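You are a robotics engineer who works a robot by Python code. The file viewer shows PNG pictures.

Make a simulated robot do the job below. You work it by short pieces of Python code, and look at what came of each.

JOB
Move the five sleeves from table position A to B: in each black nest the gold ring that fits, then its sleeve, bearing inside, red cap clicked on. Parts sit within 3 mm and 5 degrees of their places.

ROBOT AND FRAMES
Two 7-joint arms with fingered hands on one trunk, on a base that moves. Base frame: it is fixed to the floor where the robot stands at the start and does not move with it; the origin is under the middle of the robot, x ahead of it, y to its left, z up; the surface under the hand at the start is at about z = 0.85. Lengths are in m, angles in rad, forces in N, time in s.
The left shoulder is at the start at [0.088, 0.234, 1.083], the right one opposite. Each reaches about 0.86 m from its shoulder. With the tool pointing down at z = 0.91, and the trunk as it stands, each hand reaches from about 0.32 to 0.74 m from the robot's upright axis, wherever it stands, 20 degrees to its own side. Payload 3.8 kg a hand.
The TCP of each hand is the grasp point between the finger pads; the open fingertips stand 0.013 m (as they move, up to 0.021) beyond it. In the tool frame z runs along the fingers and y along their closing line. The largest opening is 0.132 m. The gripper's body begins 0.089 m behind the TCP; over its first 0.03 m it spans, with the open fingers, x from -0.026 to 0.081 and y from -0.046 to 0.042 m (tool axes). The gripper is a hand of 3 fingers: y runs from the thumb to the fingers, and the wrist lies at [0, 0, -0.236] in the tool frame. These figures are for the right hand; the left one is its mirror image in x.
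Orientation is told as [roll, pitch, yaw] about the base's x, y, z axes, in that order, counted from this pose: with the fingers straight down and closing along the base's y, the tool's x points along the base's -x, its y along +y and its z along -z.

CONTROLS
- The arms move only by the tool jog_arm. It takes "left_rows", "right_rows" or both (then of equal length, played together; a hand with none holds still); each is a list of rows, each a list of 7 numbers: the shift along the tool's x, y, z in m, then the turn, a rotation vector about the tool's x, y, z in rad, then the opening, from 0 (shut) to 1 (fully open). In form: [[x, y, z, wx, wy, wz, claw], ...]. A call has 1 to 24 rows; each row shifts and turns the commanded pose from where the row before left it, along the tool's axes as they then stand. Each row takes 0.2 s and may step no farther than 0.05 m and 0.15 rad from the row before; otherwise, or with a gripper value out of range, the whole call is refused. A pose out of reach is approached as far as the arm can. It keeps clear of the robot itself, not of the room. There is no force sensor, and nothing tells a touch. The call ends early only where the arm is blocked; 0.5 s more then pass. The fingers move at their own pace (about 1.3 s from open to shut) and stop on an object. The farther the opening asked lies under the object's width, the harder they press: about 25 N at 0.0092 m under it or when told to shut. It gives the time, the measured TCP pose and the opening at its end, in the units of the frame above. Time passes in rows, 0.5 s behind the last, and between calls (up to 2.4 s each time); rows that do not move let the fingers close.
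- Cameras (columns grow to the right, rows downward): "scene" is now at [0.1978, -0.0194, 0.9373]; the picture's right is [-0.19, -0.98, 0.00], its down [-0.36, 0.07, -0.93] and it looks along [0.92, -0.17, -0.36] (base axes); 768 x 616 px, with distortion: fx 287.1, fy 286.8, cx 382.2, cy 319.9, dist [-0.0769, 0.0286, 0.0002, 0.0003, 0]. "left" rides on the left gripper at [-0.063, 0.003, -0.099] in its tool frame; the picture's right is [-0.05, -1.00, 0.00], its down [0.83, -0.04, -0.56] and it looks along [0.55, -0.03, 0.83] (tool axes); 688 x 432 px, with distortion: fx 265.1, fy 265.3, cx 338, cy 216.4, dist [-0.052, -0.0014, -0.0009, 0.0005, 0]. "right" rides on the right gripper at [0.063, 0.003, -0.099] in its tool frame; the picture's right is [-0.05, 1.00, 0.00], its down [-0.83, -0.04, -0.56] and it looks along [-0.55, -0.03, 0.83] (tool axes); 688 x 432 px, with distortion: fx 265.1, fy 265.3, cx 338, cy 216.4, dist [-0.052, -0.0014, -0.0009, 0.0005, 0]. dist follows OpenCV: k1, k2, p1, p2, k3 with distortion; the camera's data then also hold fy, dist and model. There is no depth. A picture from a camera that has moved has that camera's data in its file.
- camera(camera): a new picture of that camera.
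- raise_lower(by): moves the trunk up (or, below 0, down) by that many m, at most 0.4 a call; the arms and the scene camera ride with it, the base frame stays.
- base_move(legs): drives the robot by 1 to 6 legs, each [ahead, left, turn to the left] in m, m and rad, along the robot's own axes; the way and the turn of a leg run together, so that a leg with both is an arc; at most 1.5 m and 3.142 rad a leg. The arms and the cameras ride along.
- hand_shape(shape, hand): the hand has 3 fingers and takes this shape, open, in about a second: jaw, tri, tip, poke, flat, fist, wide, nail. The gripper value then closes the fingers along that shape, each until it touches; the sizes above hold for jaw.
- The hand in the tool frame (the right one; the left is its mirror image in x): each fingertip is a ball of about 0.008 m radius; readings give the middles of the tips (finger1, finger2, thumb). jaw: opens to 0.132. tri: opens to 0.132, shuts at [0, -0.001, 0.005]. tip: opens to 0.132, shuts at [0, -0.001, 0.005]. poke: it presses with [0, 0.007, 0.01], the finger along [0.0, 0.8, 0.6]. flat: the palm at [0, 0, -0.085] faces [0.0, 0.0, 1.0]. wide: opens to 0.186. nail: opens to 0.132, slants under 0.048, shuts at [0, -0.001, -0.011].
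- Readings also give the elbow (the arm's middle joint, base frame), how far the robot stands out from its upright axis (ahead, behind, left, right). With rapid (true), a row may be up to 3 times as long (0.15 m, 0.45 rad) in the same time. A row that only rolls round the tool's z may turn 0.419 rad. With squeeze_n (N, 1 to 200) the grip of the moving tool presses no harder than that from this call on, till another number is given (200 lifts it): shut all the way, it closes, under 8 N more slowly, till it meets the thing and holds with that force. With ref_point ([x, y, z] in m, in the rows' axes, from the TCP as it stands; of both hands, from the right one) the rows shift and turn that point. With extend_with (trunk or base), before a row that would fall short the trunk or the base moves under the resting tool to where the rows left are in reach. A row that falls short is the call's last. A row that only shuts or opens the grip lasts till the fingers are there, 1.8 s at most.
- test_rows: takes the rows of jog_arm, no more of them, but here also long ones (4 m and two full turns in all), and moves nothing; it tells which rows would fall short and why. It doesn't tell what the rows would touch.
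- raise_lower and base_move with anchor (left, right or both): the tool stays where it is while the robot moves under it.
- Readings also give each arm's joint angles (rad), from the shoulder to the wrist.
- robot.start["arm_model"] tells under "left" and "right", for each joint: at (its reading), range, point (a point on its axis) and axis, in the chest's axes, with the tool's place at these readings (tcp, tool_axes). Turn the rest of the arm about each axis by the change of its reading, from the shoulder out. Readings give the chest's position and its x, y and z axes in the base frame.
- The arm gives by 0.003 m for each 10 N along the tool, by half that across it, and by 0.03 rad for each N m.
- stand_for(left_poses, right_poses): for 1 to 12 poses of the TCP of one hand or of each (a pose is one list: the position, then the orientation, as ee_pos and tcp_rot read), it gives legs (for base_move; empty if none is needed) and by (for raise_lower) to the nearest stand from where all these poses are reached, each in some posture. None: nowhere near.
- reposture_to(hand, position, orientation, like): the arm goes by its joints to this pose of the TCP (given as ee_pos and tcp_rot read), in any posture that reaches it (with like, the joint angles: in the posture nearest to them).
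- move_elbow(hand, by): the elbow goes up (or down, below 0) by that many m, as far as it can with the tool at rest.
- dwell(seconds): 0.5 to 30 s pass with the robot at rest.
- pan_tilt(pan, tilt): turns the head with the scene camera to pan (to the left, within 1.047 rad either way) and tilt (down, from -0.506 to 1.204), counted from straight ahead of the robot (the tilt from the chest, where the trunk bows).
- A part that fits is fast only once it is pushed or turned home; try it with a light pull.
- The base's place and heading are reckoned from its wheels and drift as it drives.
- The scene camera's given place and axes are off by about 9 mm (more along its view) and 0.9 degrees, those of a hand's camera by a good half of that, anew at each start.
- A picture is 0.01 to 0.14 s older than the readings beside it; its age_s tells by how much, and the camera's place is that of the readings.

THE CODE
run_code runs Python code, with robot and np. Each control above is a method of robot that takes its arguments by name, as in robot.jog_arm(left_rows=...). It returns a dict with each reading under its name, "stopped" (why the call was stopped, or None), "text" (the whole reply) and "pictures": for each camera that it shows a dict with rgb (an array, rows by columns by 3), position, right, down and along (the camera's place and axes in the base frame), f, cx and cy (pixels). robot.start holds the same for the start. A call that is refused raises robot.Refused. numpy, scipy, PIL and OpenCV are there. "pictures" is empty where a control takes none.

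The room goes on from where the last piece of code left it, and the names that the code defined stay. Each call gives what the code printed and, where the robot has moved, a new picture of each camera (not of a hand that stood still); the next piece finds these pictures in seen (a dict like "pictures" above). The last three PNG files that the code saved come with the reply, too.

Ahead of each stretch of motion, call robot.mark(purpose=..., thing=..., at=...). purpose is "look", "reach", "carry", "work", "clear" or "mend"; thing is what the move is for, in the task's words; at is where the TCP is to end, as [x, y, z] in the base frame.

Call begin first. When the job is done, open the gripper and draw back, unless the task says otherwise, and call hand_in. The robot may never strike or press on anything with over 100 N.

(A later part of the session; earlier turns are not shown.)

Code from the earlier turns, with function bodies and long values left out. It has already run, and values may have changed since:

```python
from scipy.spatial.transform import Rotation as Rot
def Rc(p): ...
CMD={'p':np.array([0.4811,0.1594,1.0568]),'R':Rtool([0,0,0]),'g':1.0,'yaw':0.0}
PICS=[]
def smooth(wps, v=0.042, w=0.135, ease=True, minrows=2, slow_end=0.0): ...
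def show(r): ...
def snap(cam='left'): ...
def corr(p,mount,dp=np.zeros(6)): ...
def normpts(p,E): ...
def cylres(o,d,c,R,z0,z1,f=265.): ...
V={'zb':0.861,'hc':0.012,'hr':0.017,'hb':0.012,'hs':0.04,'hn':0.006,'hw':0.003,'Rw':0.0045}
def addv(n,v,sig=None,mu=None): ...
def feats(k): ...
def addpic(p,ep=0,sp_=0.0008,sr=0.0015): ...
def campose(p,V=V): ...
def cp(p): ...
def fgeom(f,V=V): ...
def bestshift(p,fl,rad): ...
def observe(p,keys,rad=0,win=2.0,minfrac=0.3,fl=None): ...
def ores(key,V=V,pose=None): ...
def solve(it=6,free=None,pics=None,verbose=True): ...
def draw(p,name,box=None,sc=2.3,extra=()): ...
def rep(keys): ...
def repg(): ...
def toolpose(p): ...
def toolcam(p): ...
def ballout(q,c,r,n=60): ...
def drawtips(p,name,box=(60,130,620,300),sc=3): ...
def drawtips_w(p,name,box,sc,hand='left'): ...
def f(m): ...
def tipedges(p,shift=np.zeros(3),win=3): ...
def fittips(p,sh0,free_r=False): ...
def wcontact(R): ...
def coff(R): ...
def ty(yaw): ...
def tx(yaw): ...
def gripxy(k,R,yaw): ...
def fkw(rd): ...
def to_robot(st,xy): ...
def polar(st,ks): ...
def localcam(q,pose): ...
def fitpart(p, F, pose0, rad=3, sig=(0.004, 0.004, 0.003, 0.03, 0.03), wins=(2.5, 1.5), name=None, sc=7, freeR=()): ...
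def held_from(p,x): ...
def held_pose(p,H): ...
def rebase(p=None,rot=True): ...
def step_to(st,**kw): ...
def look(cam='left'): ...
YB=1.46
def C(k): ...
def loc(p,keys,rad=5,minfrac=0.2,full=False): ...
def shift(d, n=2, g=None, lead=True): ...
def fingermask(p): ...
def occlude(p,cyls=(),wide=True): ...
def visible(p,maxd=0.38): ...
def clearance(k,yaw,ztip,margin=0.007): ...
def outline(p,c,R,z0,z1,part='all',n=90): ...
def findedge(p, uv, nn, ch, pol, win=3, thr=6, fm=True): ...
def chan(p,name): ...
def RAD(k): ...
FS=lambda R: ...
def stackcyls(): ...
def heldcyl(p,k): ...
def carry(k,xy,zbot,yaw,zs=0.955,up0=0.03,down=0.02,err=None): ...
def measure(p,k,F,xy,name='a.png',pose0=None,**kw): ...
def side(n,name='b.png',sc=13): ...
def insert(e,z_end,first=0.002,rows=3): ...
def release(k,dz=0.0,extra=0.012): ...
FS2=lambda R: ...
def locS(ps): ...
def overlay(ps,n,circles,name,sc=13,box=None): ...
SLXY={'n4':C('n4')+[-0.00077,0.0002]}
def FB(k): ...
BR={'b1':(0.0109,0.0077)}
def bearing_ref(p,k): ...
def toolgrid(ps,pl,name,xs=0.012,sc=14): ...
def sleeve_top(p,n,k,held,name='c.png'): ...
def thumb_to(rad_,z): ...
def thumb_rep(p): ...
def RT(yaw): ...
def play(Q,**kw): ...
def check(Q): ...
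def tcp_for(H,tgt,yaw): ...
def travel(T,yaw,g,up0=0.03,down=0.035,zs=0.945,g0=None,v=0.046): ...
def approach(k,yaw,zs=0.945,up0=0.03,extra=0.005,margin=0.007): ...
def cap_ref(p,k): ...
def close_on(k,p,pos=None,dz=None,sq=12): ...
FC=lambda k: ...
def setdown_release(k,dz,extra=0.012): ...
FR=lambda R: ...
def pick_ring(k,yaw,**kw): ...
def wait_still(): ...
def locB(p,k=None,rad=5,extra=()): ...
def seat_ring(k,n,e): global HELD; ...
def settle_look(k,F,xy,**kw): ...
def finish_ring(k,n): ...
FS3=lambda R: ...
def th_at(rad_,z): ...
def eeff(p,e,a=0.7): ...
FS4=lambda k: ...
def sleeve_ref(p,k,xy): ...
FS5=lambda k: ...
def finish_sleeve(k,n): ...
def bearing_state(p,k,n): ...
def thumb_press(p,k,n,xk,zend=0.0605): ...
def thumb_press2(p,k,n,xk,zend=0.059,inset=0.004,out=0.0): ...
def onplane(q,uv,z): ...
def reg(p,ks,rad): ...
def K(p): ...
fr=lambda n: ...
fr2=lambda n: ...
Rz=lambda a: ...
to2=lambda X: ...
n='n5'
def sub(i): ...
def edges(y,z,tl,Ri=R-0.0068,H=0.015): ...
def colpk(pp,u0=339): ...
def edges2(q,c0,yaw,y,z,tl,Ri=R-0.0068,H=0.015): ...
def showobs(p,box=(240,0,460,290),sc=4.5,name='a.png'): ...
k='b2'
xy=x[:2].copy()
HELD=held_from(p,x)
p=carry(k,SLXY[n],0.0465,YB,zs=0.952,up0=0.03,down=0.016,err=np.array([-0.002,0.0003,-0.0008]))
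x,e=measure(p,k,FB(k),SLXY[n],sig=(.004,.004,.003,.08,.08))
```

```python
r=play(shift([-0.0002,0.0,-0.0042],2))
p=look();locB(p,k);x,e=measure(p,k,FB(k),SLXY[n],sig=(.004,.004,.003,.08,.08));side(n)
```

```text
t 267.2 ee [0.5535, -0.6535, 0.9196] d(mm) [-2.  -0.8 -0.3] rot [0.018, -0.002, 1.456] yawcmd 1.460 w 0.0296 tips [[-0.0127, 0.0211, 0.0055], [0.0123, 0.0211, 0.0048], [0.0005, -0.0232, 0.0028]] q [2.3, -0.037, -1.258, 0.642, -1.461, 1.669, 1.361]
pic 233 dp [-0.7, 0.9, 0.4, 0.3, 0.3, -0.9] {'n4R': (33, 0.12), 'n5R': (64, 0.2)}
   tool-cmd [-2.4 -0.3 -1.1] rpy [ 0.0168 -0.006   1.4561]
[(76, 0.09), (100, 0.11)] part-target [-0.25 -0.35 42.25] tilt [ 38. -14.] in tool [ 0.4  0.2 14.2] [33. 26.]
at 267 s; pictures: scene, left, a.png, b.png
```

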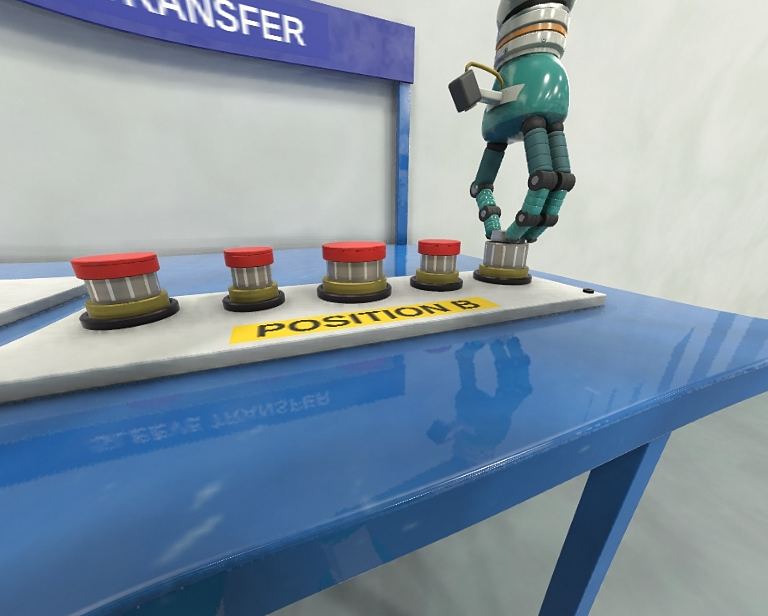

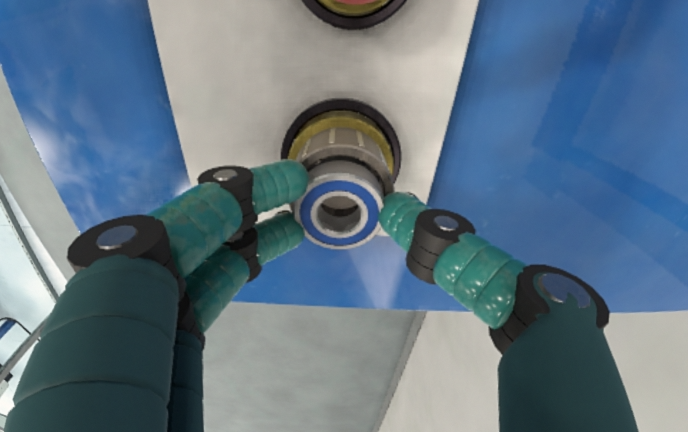

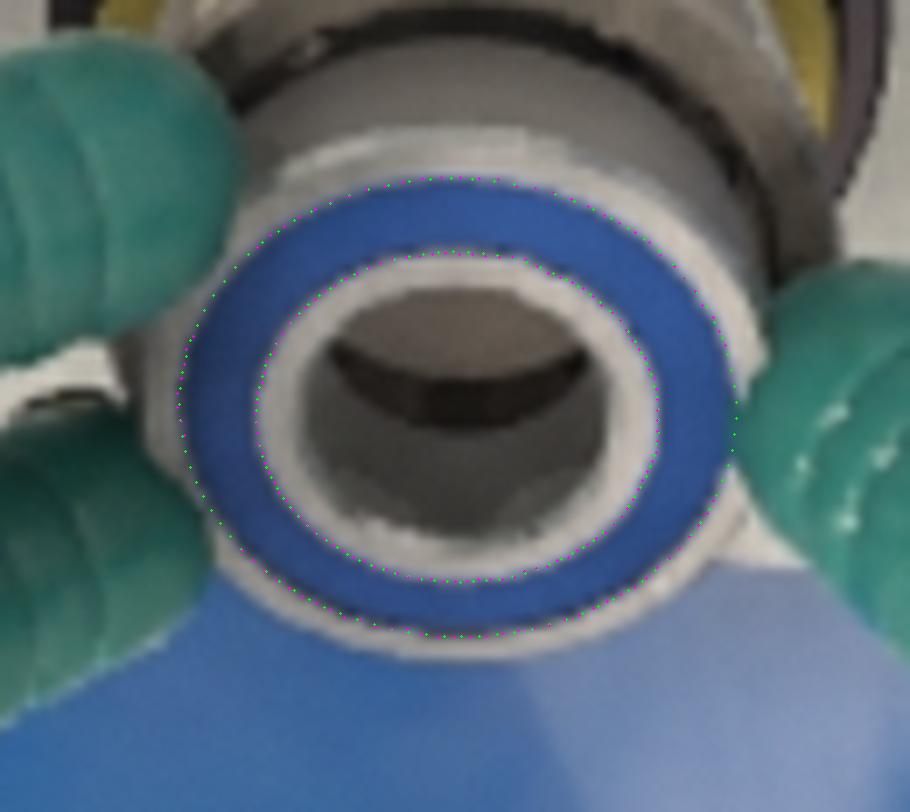

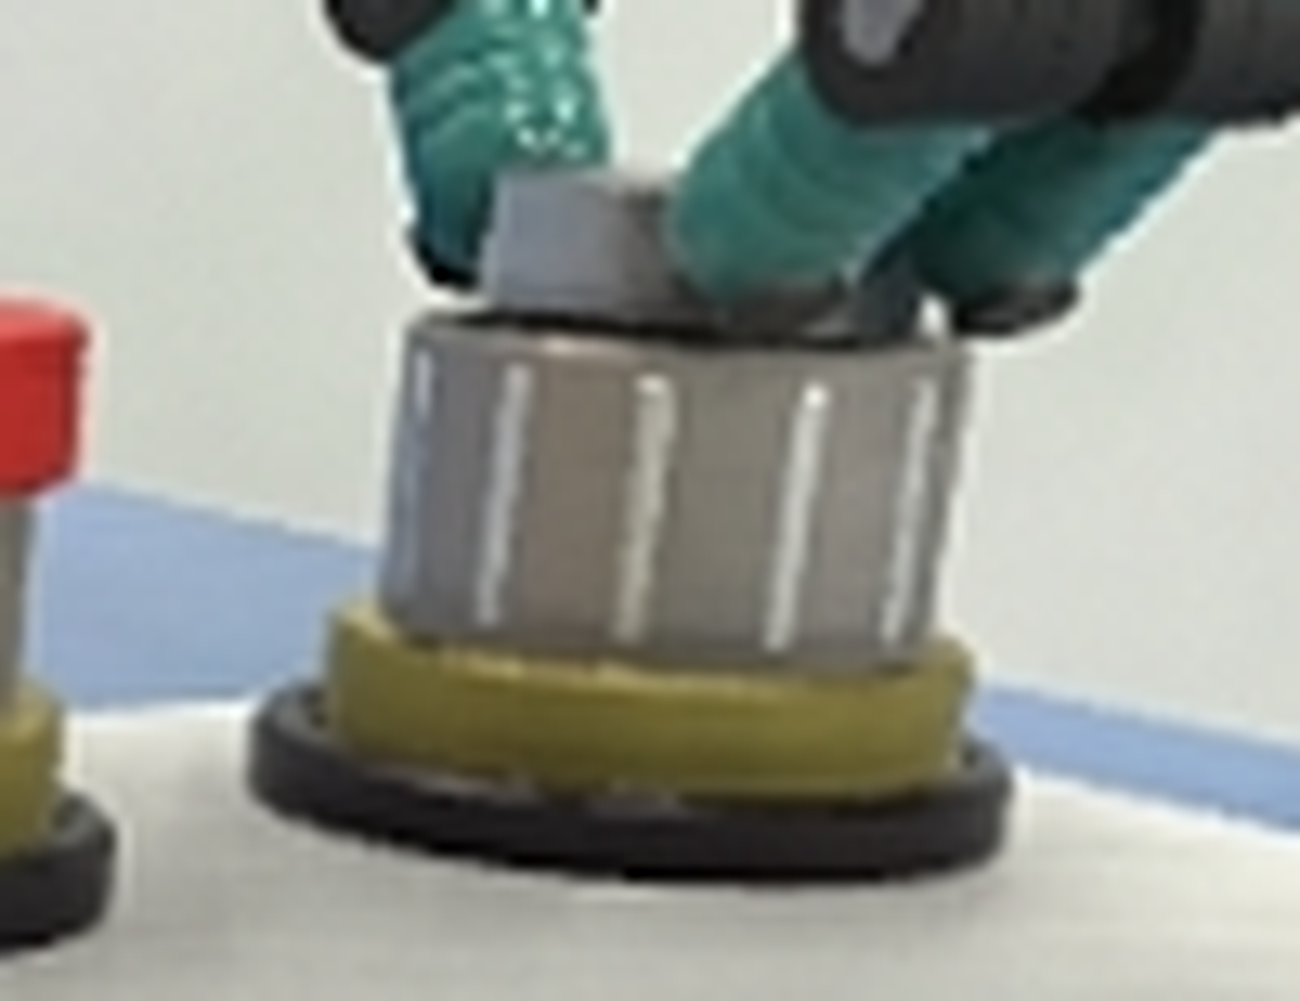

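```python
r=play(shift([0.0005,0.0004,-0.0016],1))
p=look();locB(p,k);x,e=measure(p,k,FB(k),SLXY[n],sig=(.004,.004,.003,.08,.08));side(n)
```

```text
t 267.7 ee [0.5535, -0.6529, 0.9185] d(mm) [-2.5 -0.6  0.2] rot [0.018, -0.002, 1.456] yawcmd 1.460 w 0.0296 tips [[-0.0127, 0.0211, 0.0055], [0.0123, 0.0211, 0.0048], [0.0005, -0.0232, 0.0028]] q [2.299, -0.037, -1.26, 0.642, -1.461, 1.667, 1.361]
pic 235 dp [-0.7, 1.2, 0.0, 0.4, 0.3, -1.0] {'n4R': (33, 0.1), 'n5R': (64, 0.17)}
   tool-cmd [-2.5 -0.5 -0.2] rpy [ 0.0175 -0.0039  1.4559]
[(74, 0.08), (100, 0.1)] part-target [ 0.08 -0.21 41.53] tilt [ 33. -10.] in tool [ 0.5  0.2 14.2] [30. 24.]
at 268 s; pictures: scene, a.png, b.png
```

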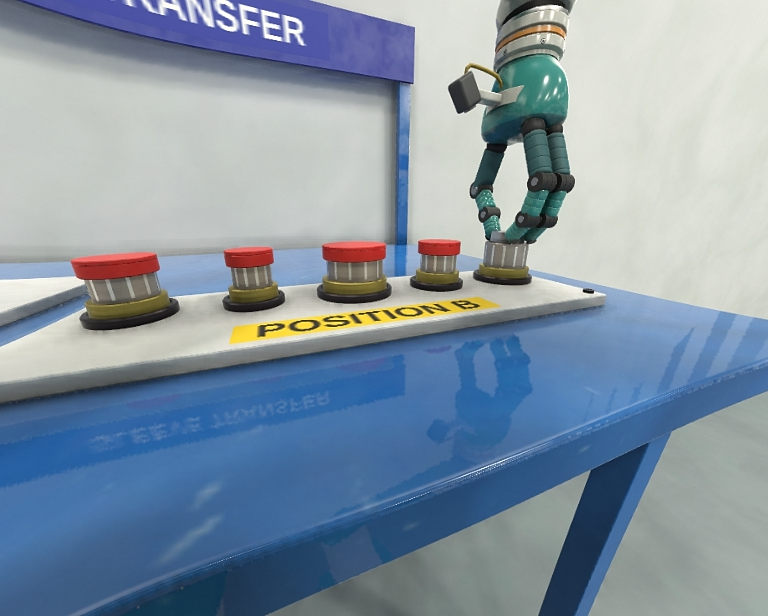

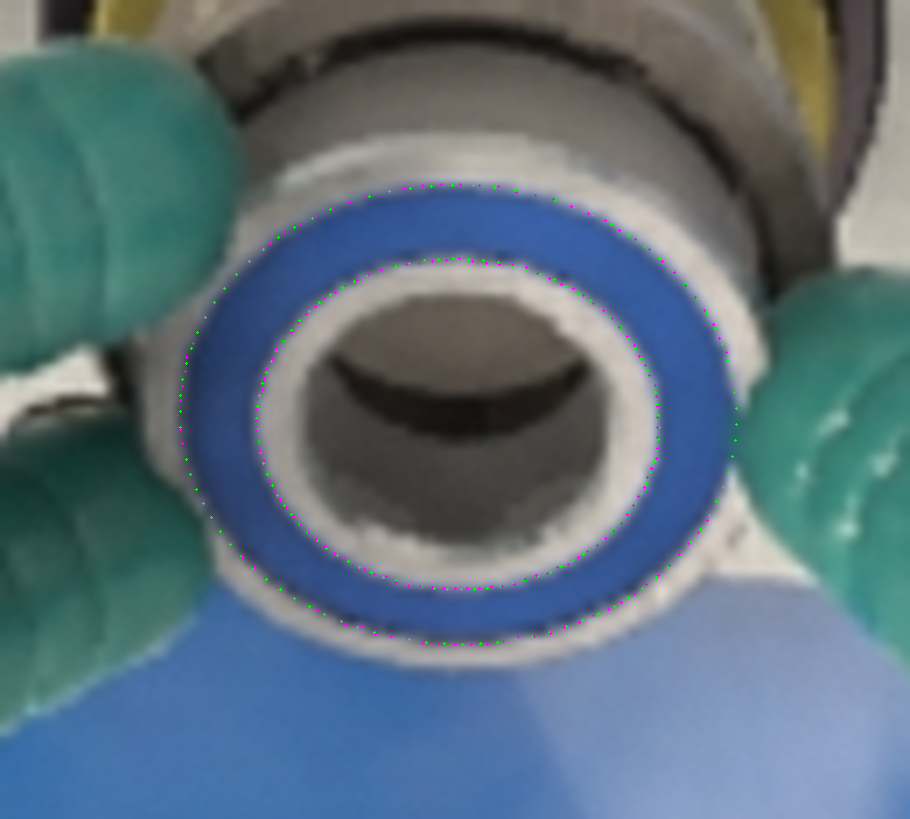

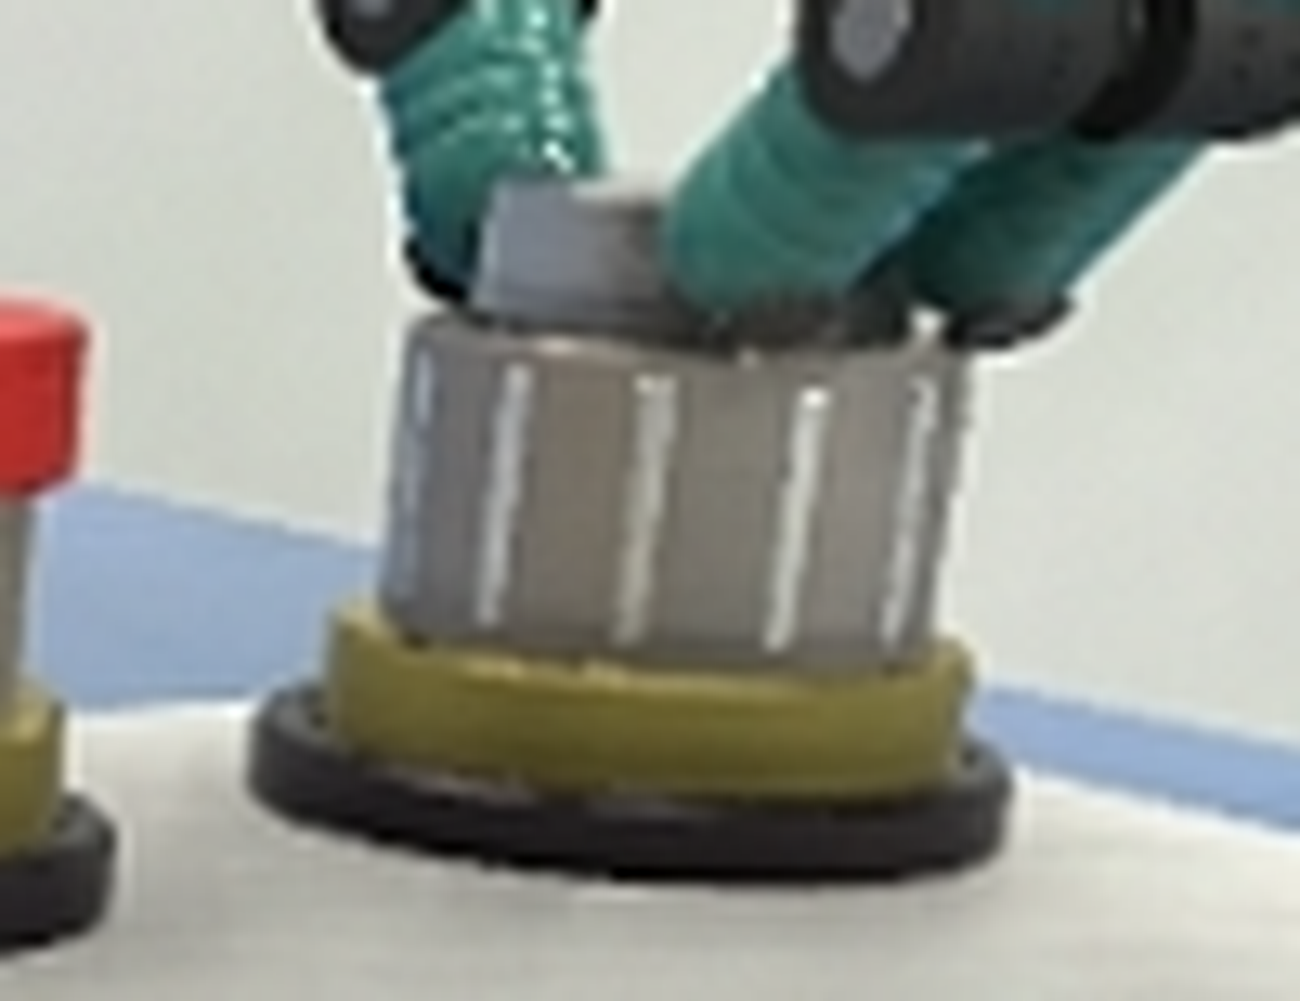

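```python
p=release(k,extra=0.008)
xk=bearing_state(p,k,n);side(n)
```

```text
t 268.9 ee [0.5537, -0.6537, 0.9162] d(mm) [-2.3 -1.4 -2.1] rot [0.018, -0.002, 1.454] yawcmd 1.460 w 0.0432 tips [[-0.0113, 0.0302, 0.0049], [0.0116, 0.0291, 0.0052], [0.0002, -0.03, 0.0042]] q [2.297, -0.037, -1.26, 0.644, -1.463, 1.665, 1.363]
bearing [ 1.71 -1.93 37.73] [-0.289 -0.102] [(100, 0.11), (100, 0.12)]
at 269 s; pictures: scene, left, a.png, b.png
```

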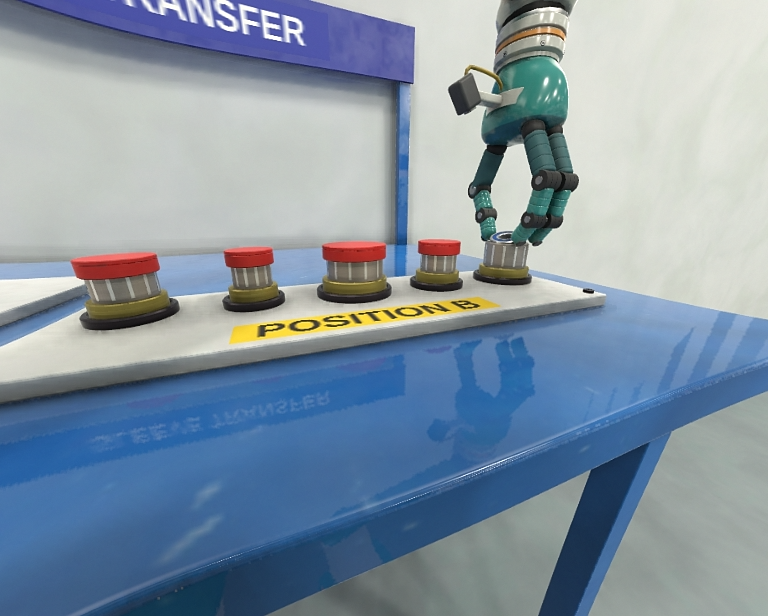

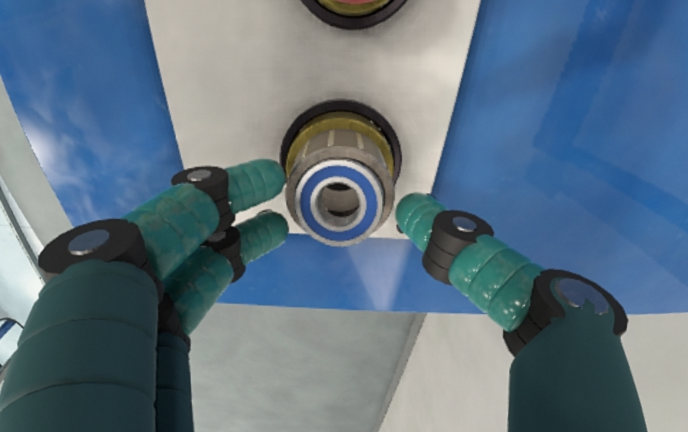

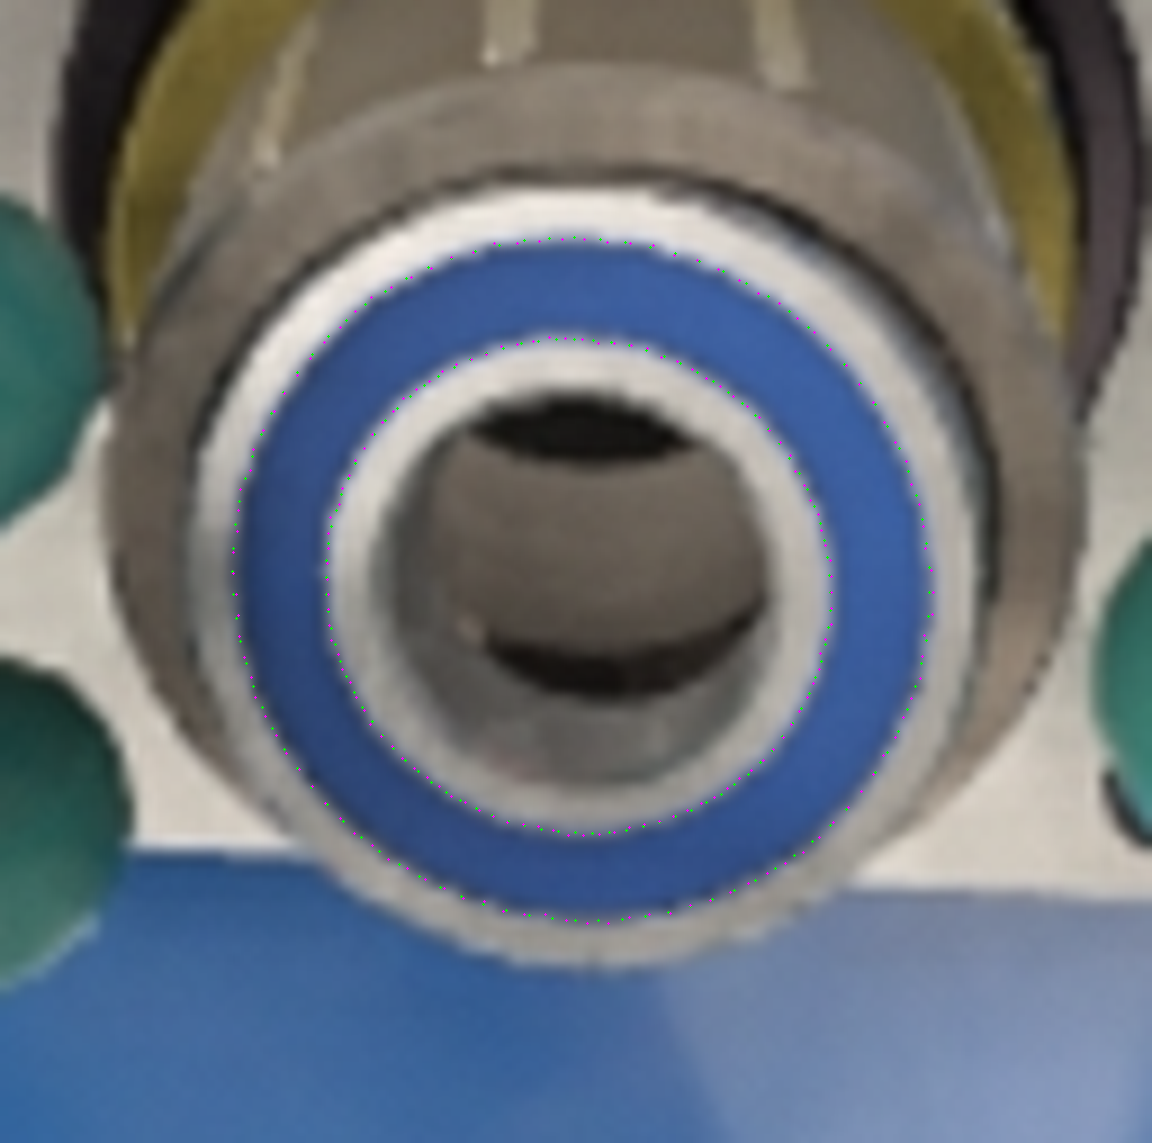

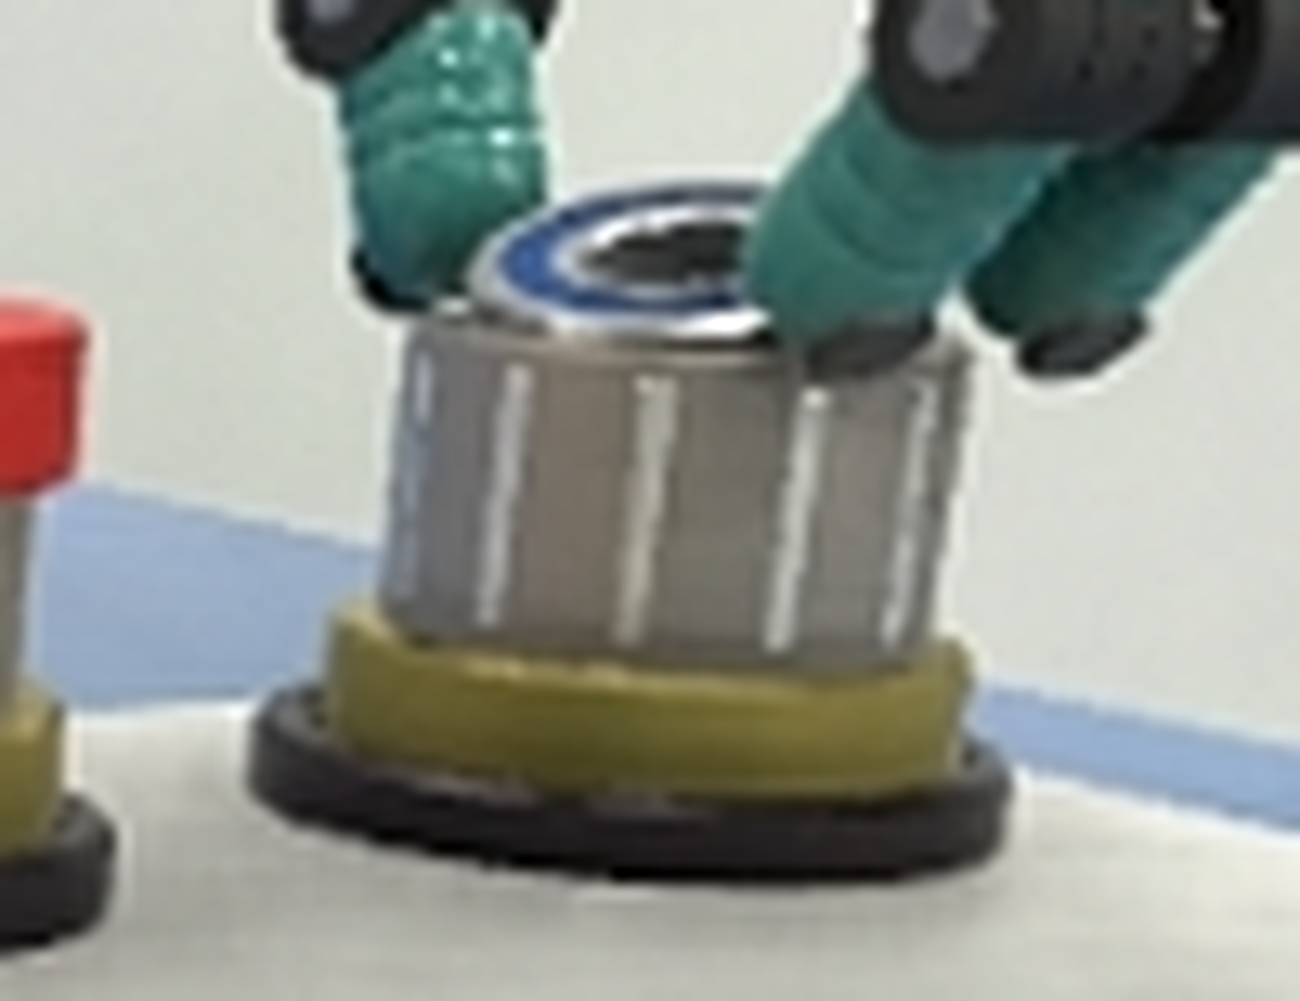

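```python
THY=-0.030
p=thumb_press2(p,k,n,xk,zend=0.060,inset=0.004,out=0.001)
xk=bearing_state(p,k,n);side(n)
```

```text
high side [ 0.333  -0.9429] top edge 0.015446842848711397 0.0544502887883449
[[ 0.556  -0.6523  0.9253]
 [ 0.548  -0.6543  0.9362]
 [ 0.5293 -0.6588  0.9362]
 [ 0.5293 -0.6588  0.9332]
 [ 0.5294 -0.6591  0.9305]
 [ 0.5295 -0.6593  0.9278]
 [ 0.5295 -0.6595  0.9251]
 [ 0.5296 -0.6598  0.9224]]
t 271.0 ee [0.5285, -0.6603, 0.9232] d(mm) [-1.1 -0.5  0.8] rot [0.009, -0.001, 1.457] yawcmd 1.460 w 0.044 tips [[-0.0113, 0.0302, 0.0049], [0.0116, 0.0291, 0.0052], [-0.0004, -0.0311, 0.0039]] q [2.32, -0.054, -1.253, 0.688, -1.454, 1.667, 1.431]
bearing [-1.58 -1.45 37.98] [-0.046  0.331] [(77, 0.11), (75, 0.08)]
at 271 s; pictures: scene, left, a.png, b.png
```

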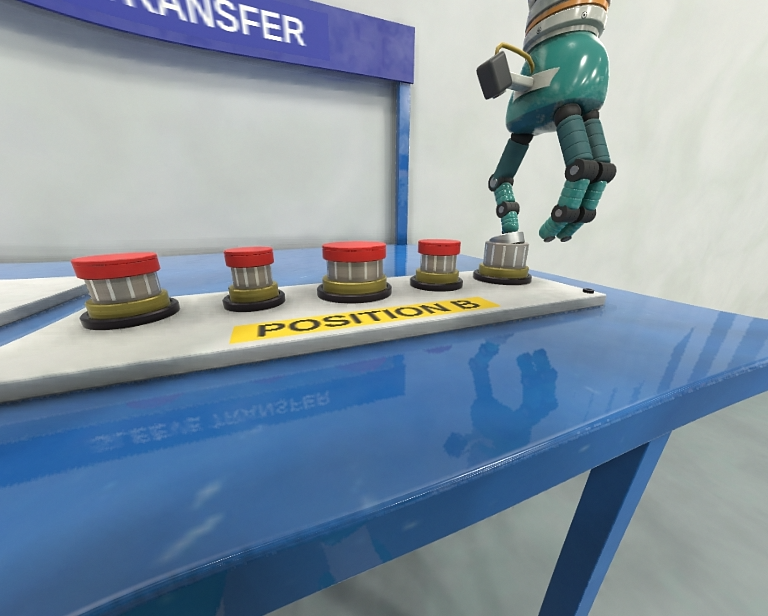

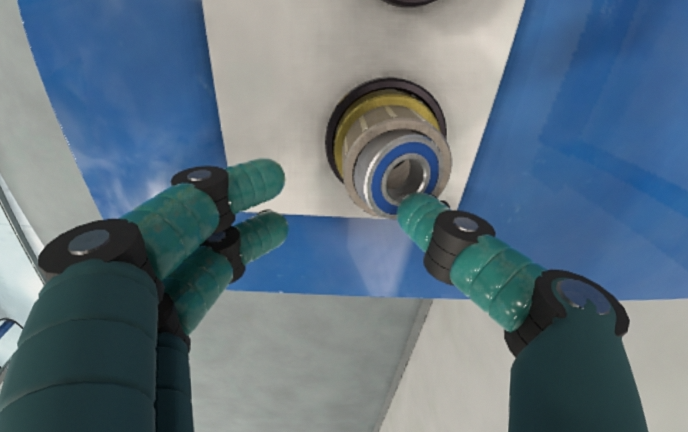

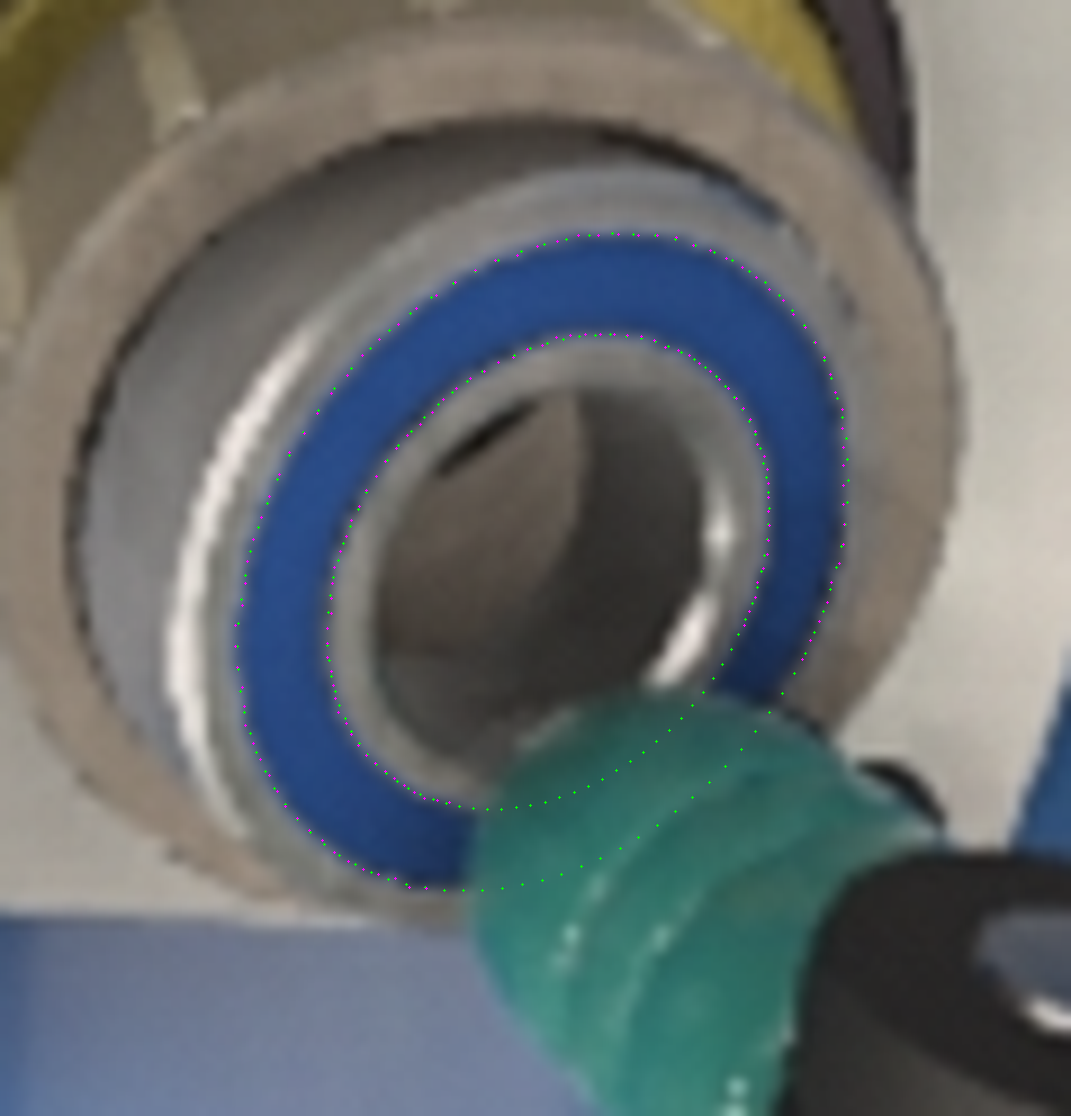

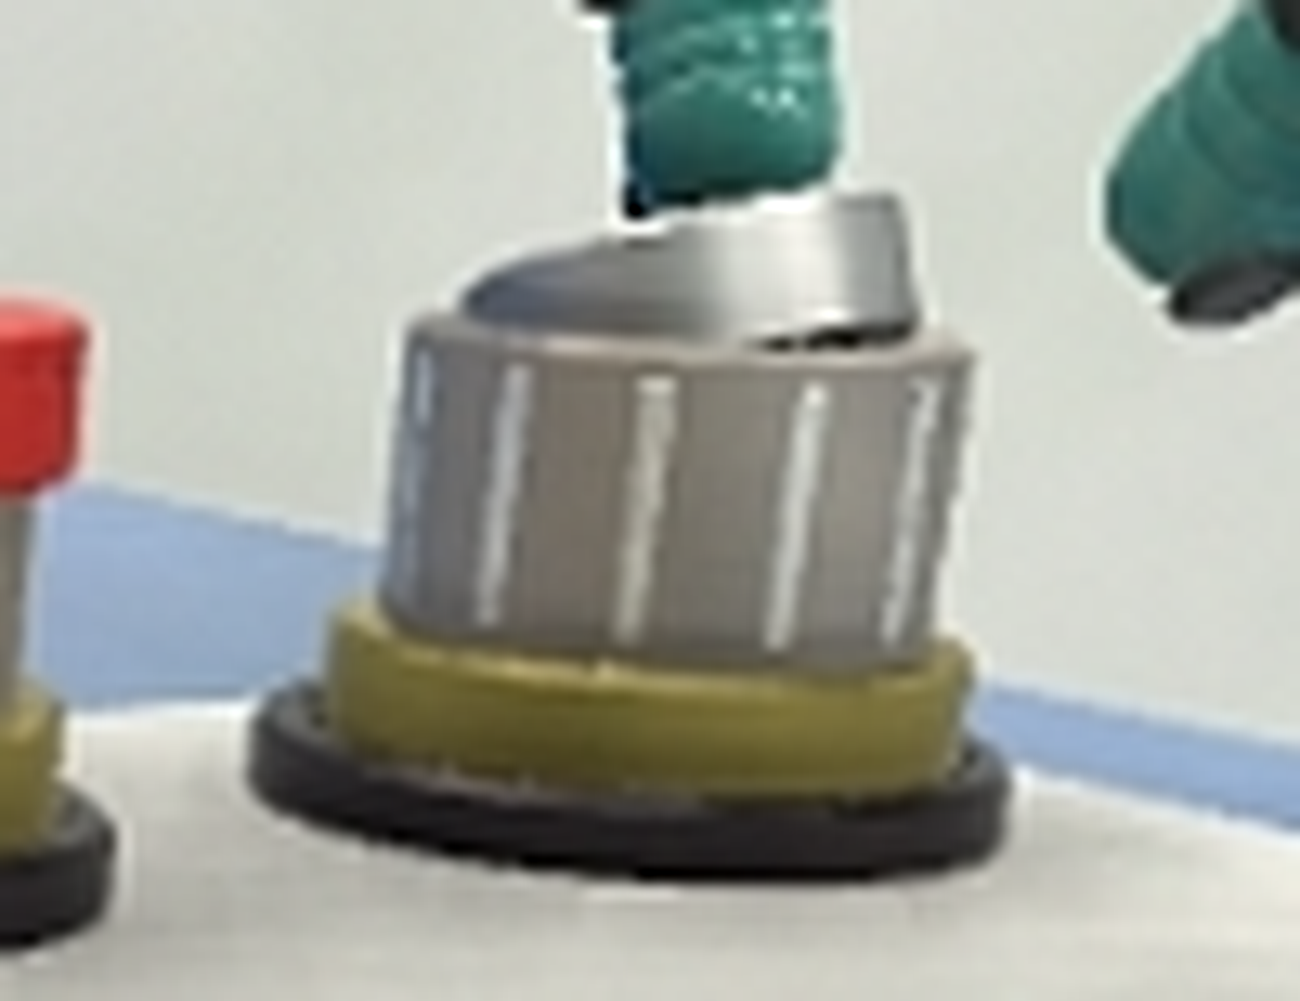

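```python
pair={'n4':'b1','n3':'b3','n1':'b4','n5':'b2'}
for i,pp in enumerate(PICS):
    try:
        if 'cmd' not in pp or pp.get('cam','left')!='left': continue
        c=pp['cmd'];t=toolpose(pp)[0]
        if not(0.914<t[2]<0.926 and 0.2<c['g']<0.42): continue
        for nn,bb in pair.items():
            if np.linalg.norm(t[:2]-SLXY[nn])<0.05:
                th=t+toolpose(pp)[1]@np.array([0,-(c['g']*0.066+0.0087),0.004])
                print(i,nn,bb,'g %.3f'%c['g'],'tcp z %.1f'%((t[2]-V['zb'])*1e3),'thumb',((th[:2]-SLXY[nn])*1e3).round(1),end=' ')
                bearing_state(pp,bb,nn)
    except Exception as ex: print(i,'err',ex)
```

```text
44 n4 b1 g 0.280 tcp z 55.0 thumb [29.6 -2.3] bearing [ 2.05  1.23 39.12] [ 0.215 -0.375] [(89, 0.15), (96, 0.16)]
48 n4 b1 g 0.280 tcp z 60.3 thumb [4.  4.8] bearing [ 0.08 -0.17 27.28] [0.004 0.019] [(61, 0.12), (53, 0.13)]
93 n3 b3 g 0.394 tcp z 54.2 thumb [35.6 -3.8] bearing [ 1.02  1.85 36.61] [ 0.251 -0.024] [(100, 0.13), (100, 0.13)]
94 n3 b3 g 0.394 tcp z 54.2 thumb [35.  -4.2] bearing [ 0.44  1.42 36.54] [ 0.25  -0.023] [(100, 0.13), (100, 0.13)]
96 n3 b3 g 0.394 tcp z 61.7 thumb [ 3.4 17.2] bearing [ 0.06  0.54 28.  ] [ 0.001 -0.007] [(61, 0.09), (57, 0.11)]
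139 n1 b4 g 0.318 tcp z 56.7 thumb [30.4 -3.4] bearing [ 0.97 -0.89 37.59] [-0.186 -0.235] [(100, 0.1), (100, 0.1)]
140 n1 b4 g 0.318 tcp z 56.5 thumb [30.9 -3.8] bearing [ 1.46 -1.19 37.4 ] [-0.185 -0.235] [(100, 0.1), (100, 0.12)]
142 n1 b4 g 0.318 tcp z 60.9 thumb [11.3 -7.1] bearing [ 0.12  1.2  37.23] [0.228 0.071] [(77, 0.11), (78, 0.12)]
144 n1 b4 g 0.318 tcp z 58.4 thumb [-2.6  8.6] bearing [  5.29 -23.84   5.41] [ 0.168 -0.642] [(48, 0.2), (41, 0.25)]
237 n5 b2 g 0.326 tcp z 55.1 thumb [31.5 -4.1] bearing [ 1.71 -1.93 37.73] [-0.289 -0.102] [(100, 0.11), (100, 0.12)]
239 n5 b2 g 0.326 tcp z 61.5 thumb [  5.6 -12.4] bearing [-1.58 -1.45 37.98] [-0.046  0.331] [(77, 0.11), (75, 0.08)]
at 271 s; pictures: a.png
```

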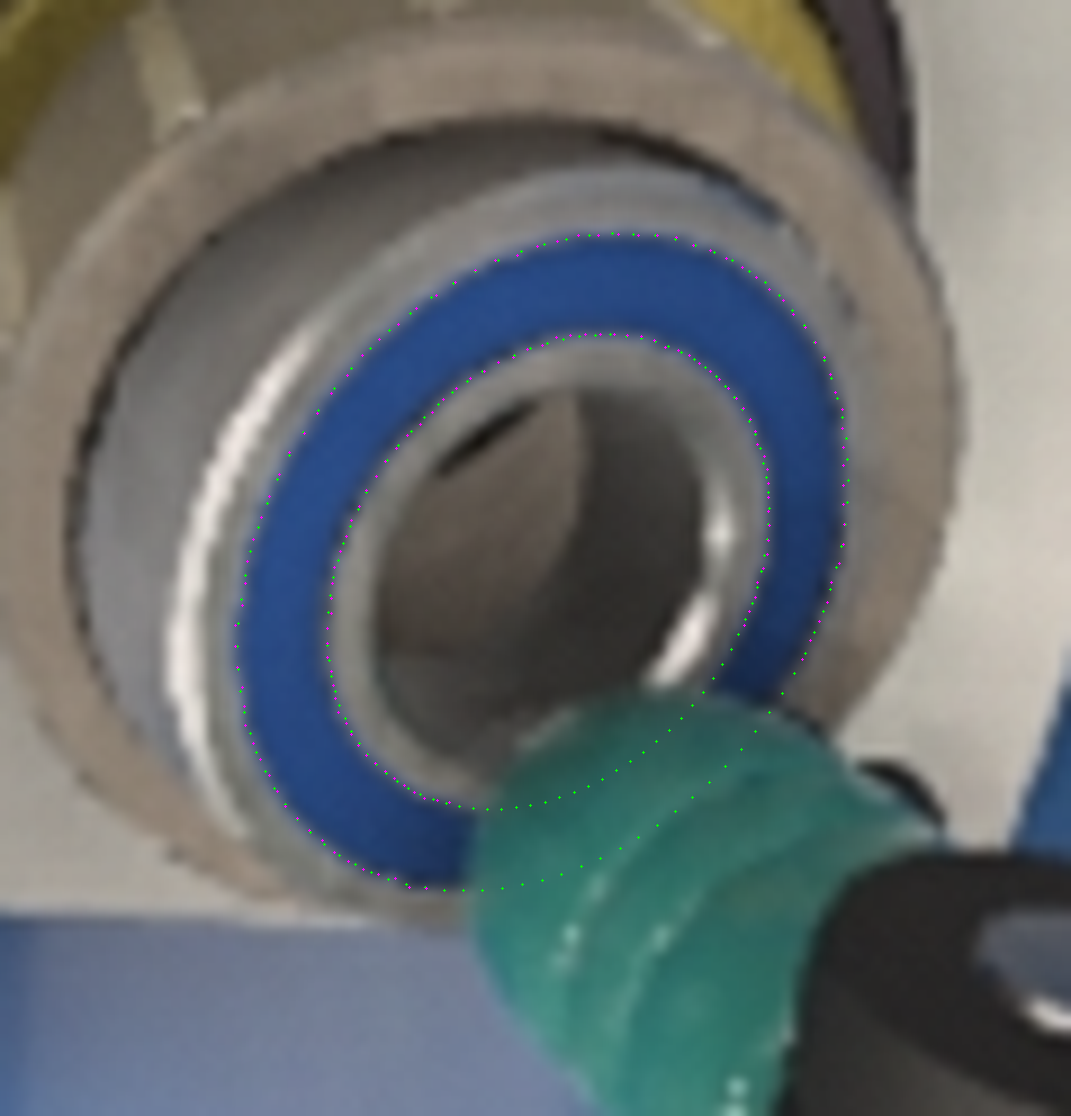

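```python
xk=bearing_state(p,k,n)
def hi(xk):
    ax=Rot.from_rotvec([xk[3],xk[4],0]).as_matrix()[:,2];U=-ax[:2]/np.linalg.norm(ax[:2]);rv=np.r_[U,0]-ax*(ax[:2]@U);rv/=np.linalg.norm(rv)
    return U,xk[:3]+rv*RAD(k)+ax*0.012
U,top=hi(xk);print(U,(top-[*SLXY[n],V['zb']])*1e3)
THY=-0.0305;th=RT(YB)@np.array([0,THY,0])*[1,1,0];off=np.array([-0.0014,-0.0004,0])
c=top[:2]-U*0.002
A=np.array([*c,top[2]+0.0135+0.003])-th-off;P0=CMD['p'].copy();g=CMD['g'];dxy=(A-P0)*[1,1,0]
Q=[[*(P0+[0,0,0.007]),YB,g],[*(P0[:2]+dxy[:2]*0.35),A[2]+0.001,YB,g],[*(A+[0,0,0.001]),YB,g],[*A,YB,g]]
robot.mark(purpose='mend',thing='bearing',at=[round(float(v),3) for v in A-[0,0,0.011]])
r=play(np.array(Q));p=look();locB(p);xk=bearing_state(p,k,n);side(n)
t,Rt=toolpose(p);print('thumb',((t+Rt@np.array([0,THY,0.004])-[*SLXY[n],V['zb']])*1e3).round(1));U,top=hi(xk);print(U,(top-[*SLXY[n],V['zb']])*1e3)
```

```text
bearing [-1.58 -1.45 37.98] [-0.046  0.331] [(77, 0.11), (75, 0.08)]
[-0.9903 -0.1391] [-14.0583  -3.2012  55.0515]
t 272.0 ee [0.512, -0.652, 0.9318] d(mm) [ 0.1  0.1 -2.1] rot [0.016, -0.001, 1.457] yawcmd 1.460 w 0.0433 tips [[-0.0113, 0.0302, 0.0049], [0.0116, 0.0291, 0.0052], [-0.0004, -0.0311, 0.0039]] q [2.318, -0.005, -1.239, 0.824, -1.438, 1.677, 1.524]
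pic 241 dp [-0.8, 1.5, -0.5, 1.9, 1.0, -1.9] {'n4R': (35, 0.13), 'n5R': (73, 0.17), 'wBfrw': (13, 0.29)}
   tool-cmd [-0.8 -0.2 -1.1] rpy [ 0.017  -0.004   1.4545]
bearing [-1.73 -0.07 37.73] [-0.058  0.33 ] [(64, 0.09), (60, 0.12)]
thumb [-11.6  -2.9  65.9]
[-0.9846 -0.1746] [-14.1213  -2.2694  54.8106]
at 272 s; pictures: scene, left, a.png, b.png
```

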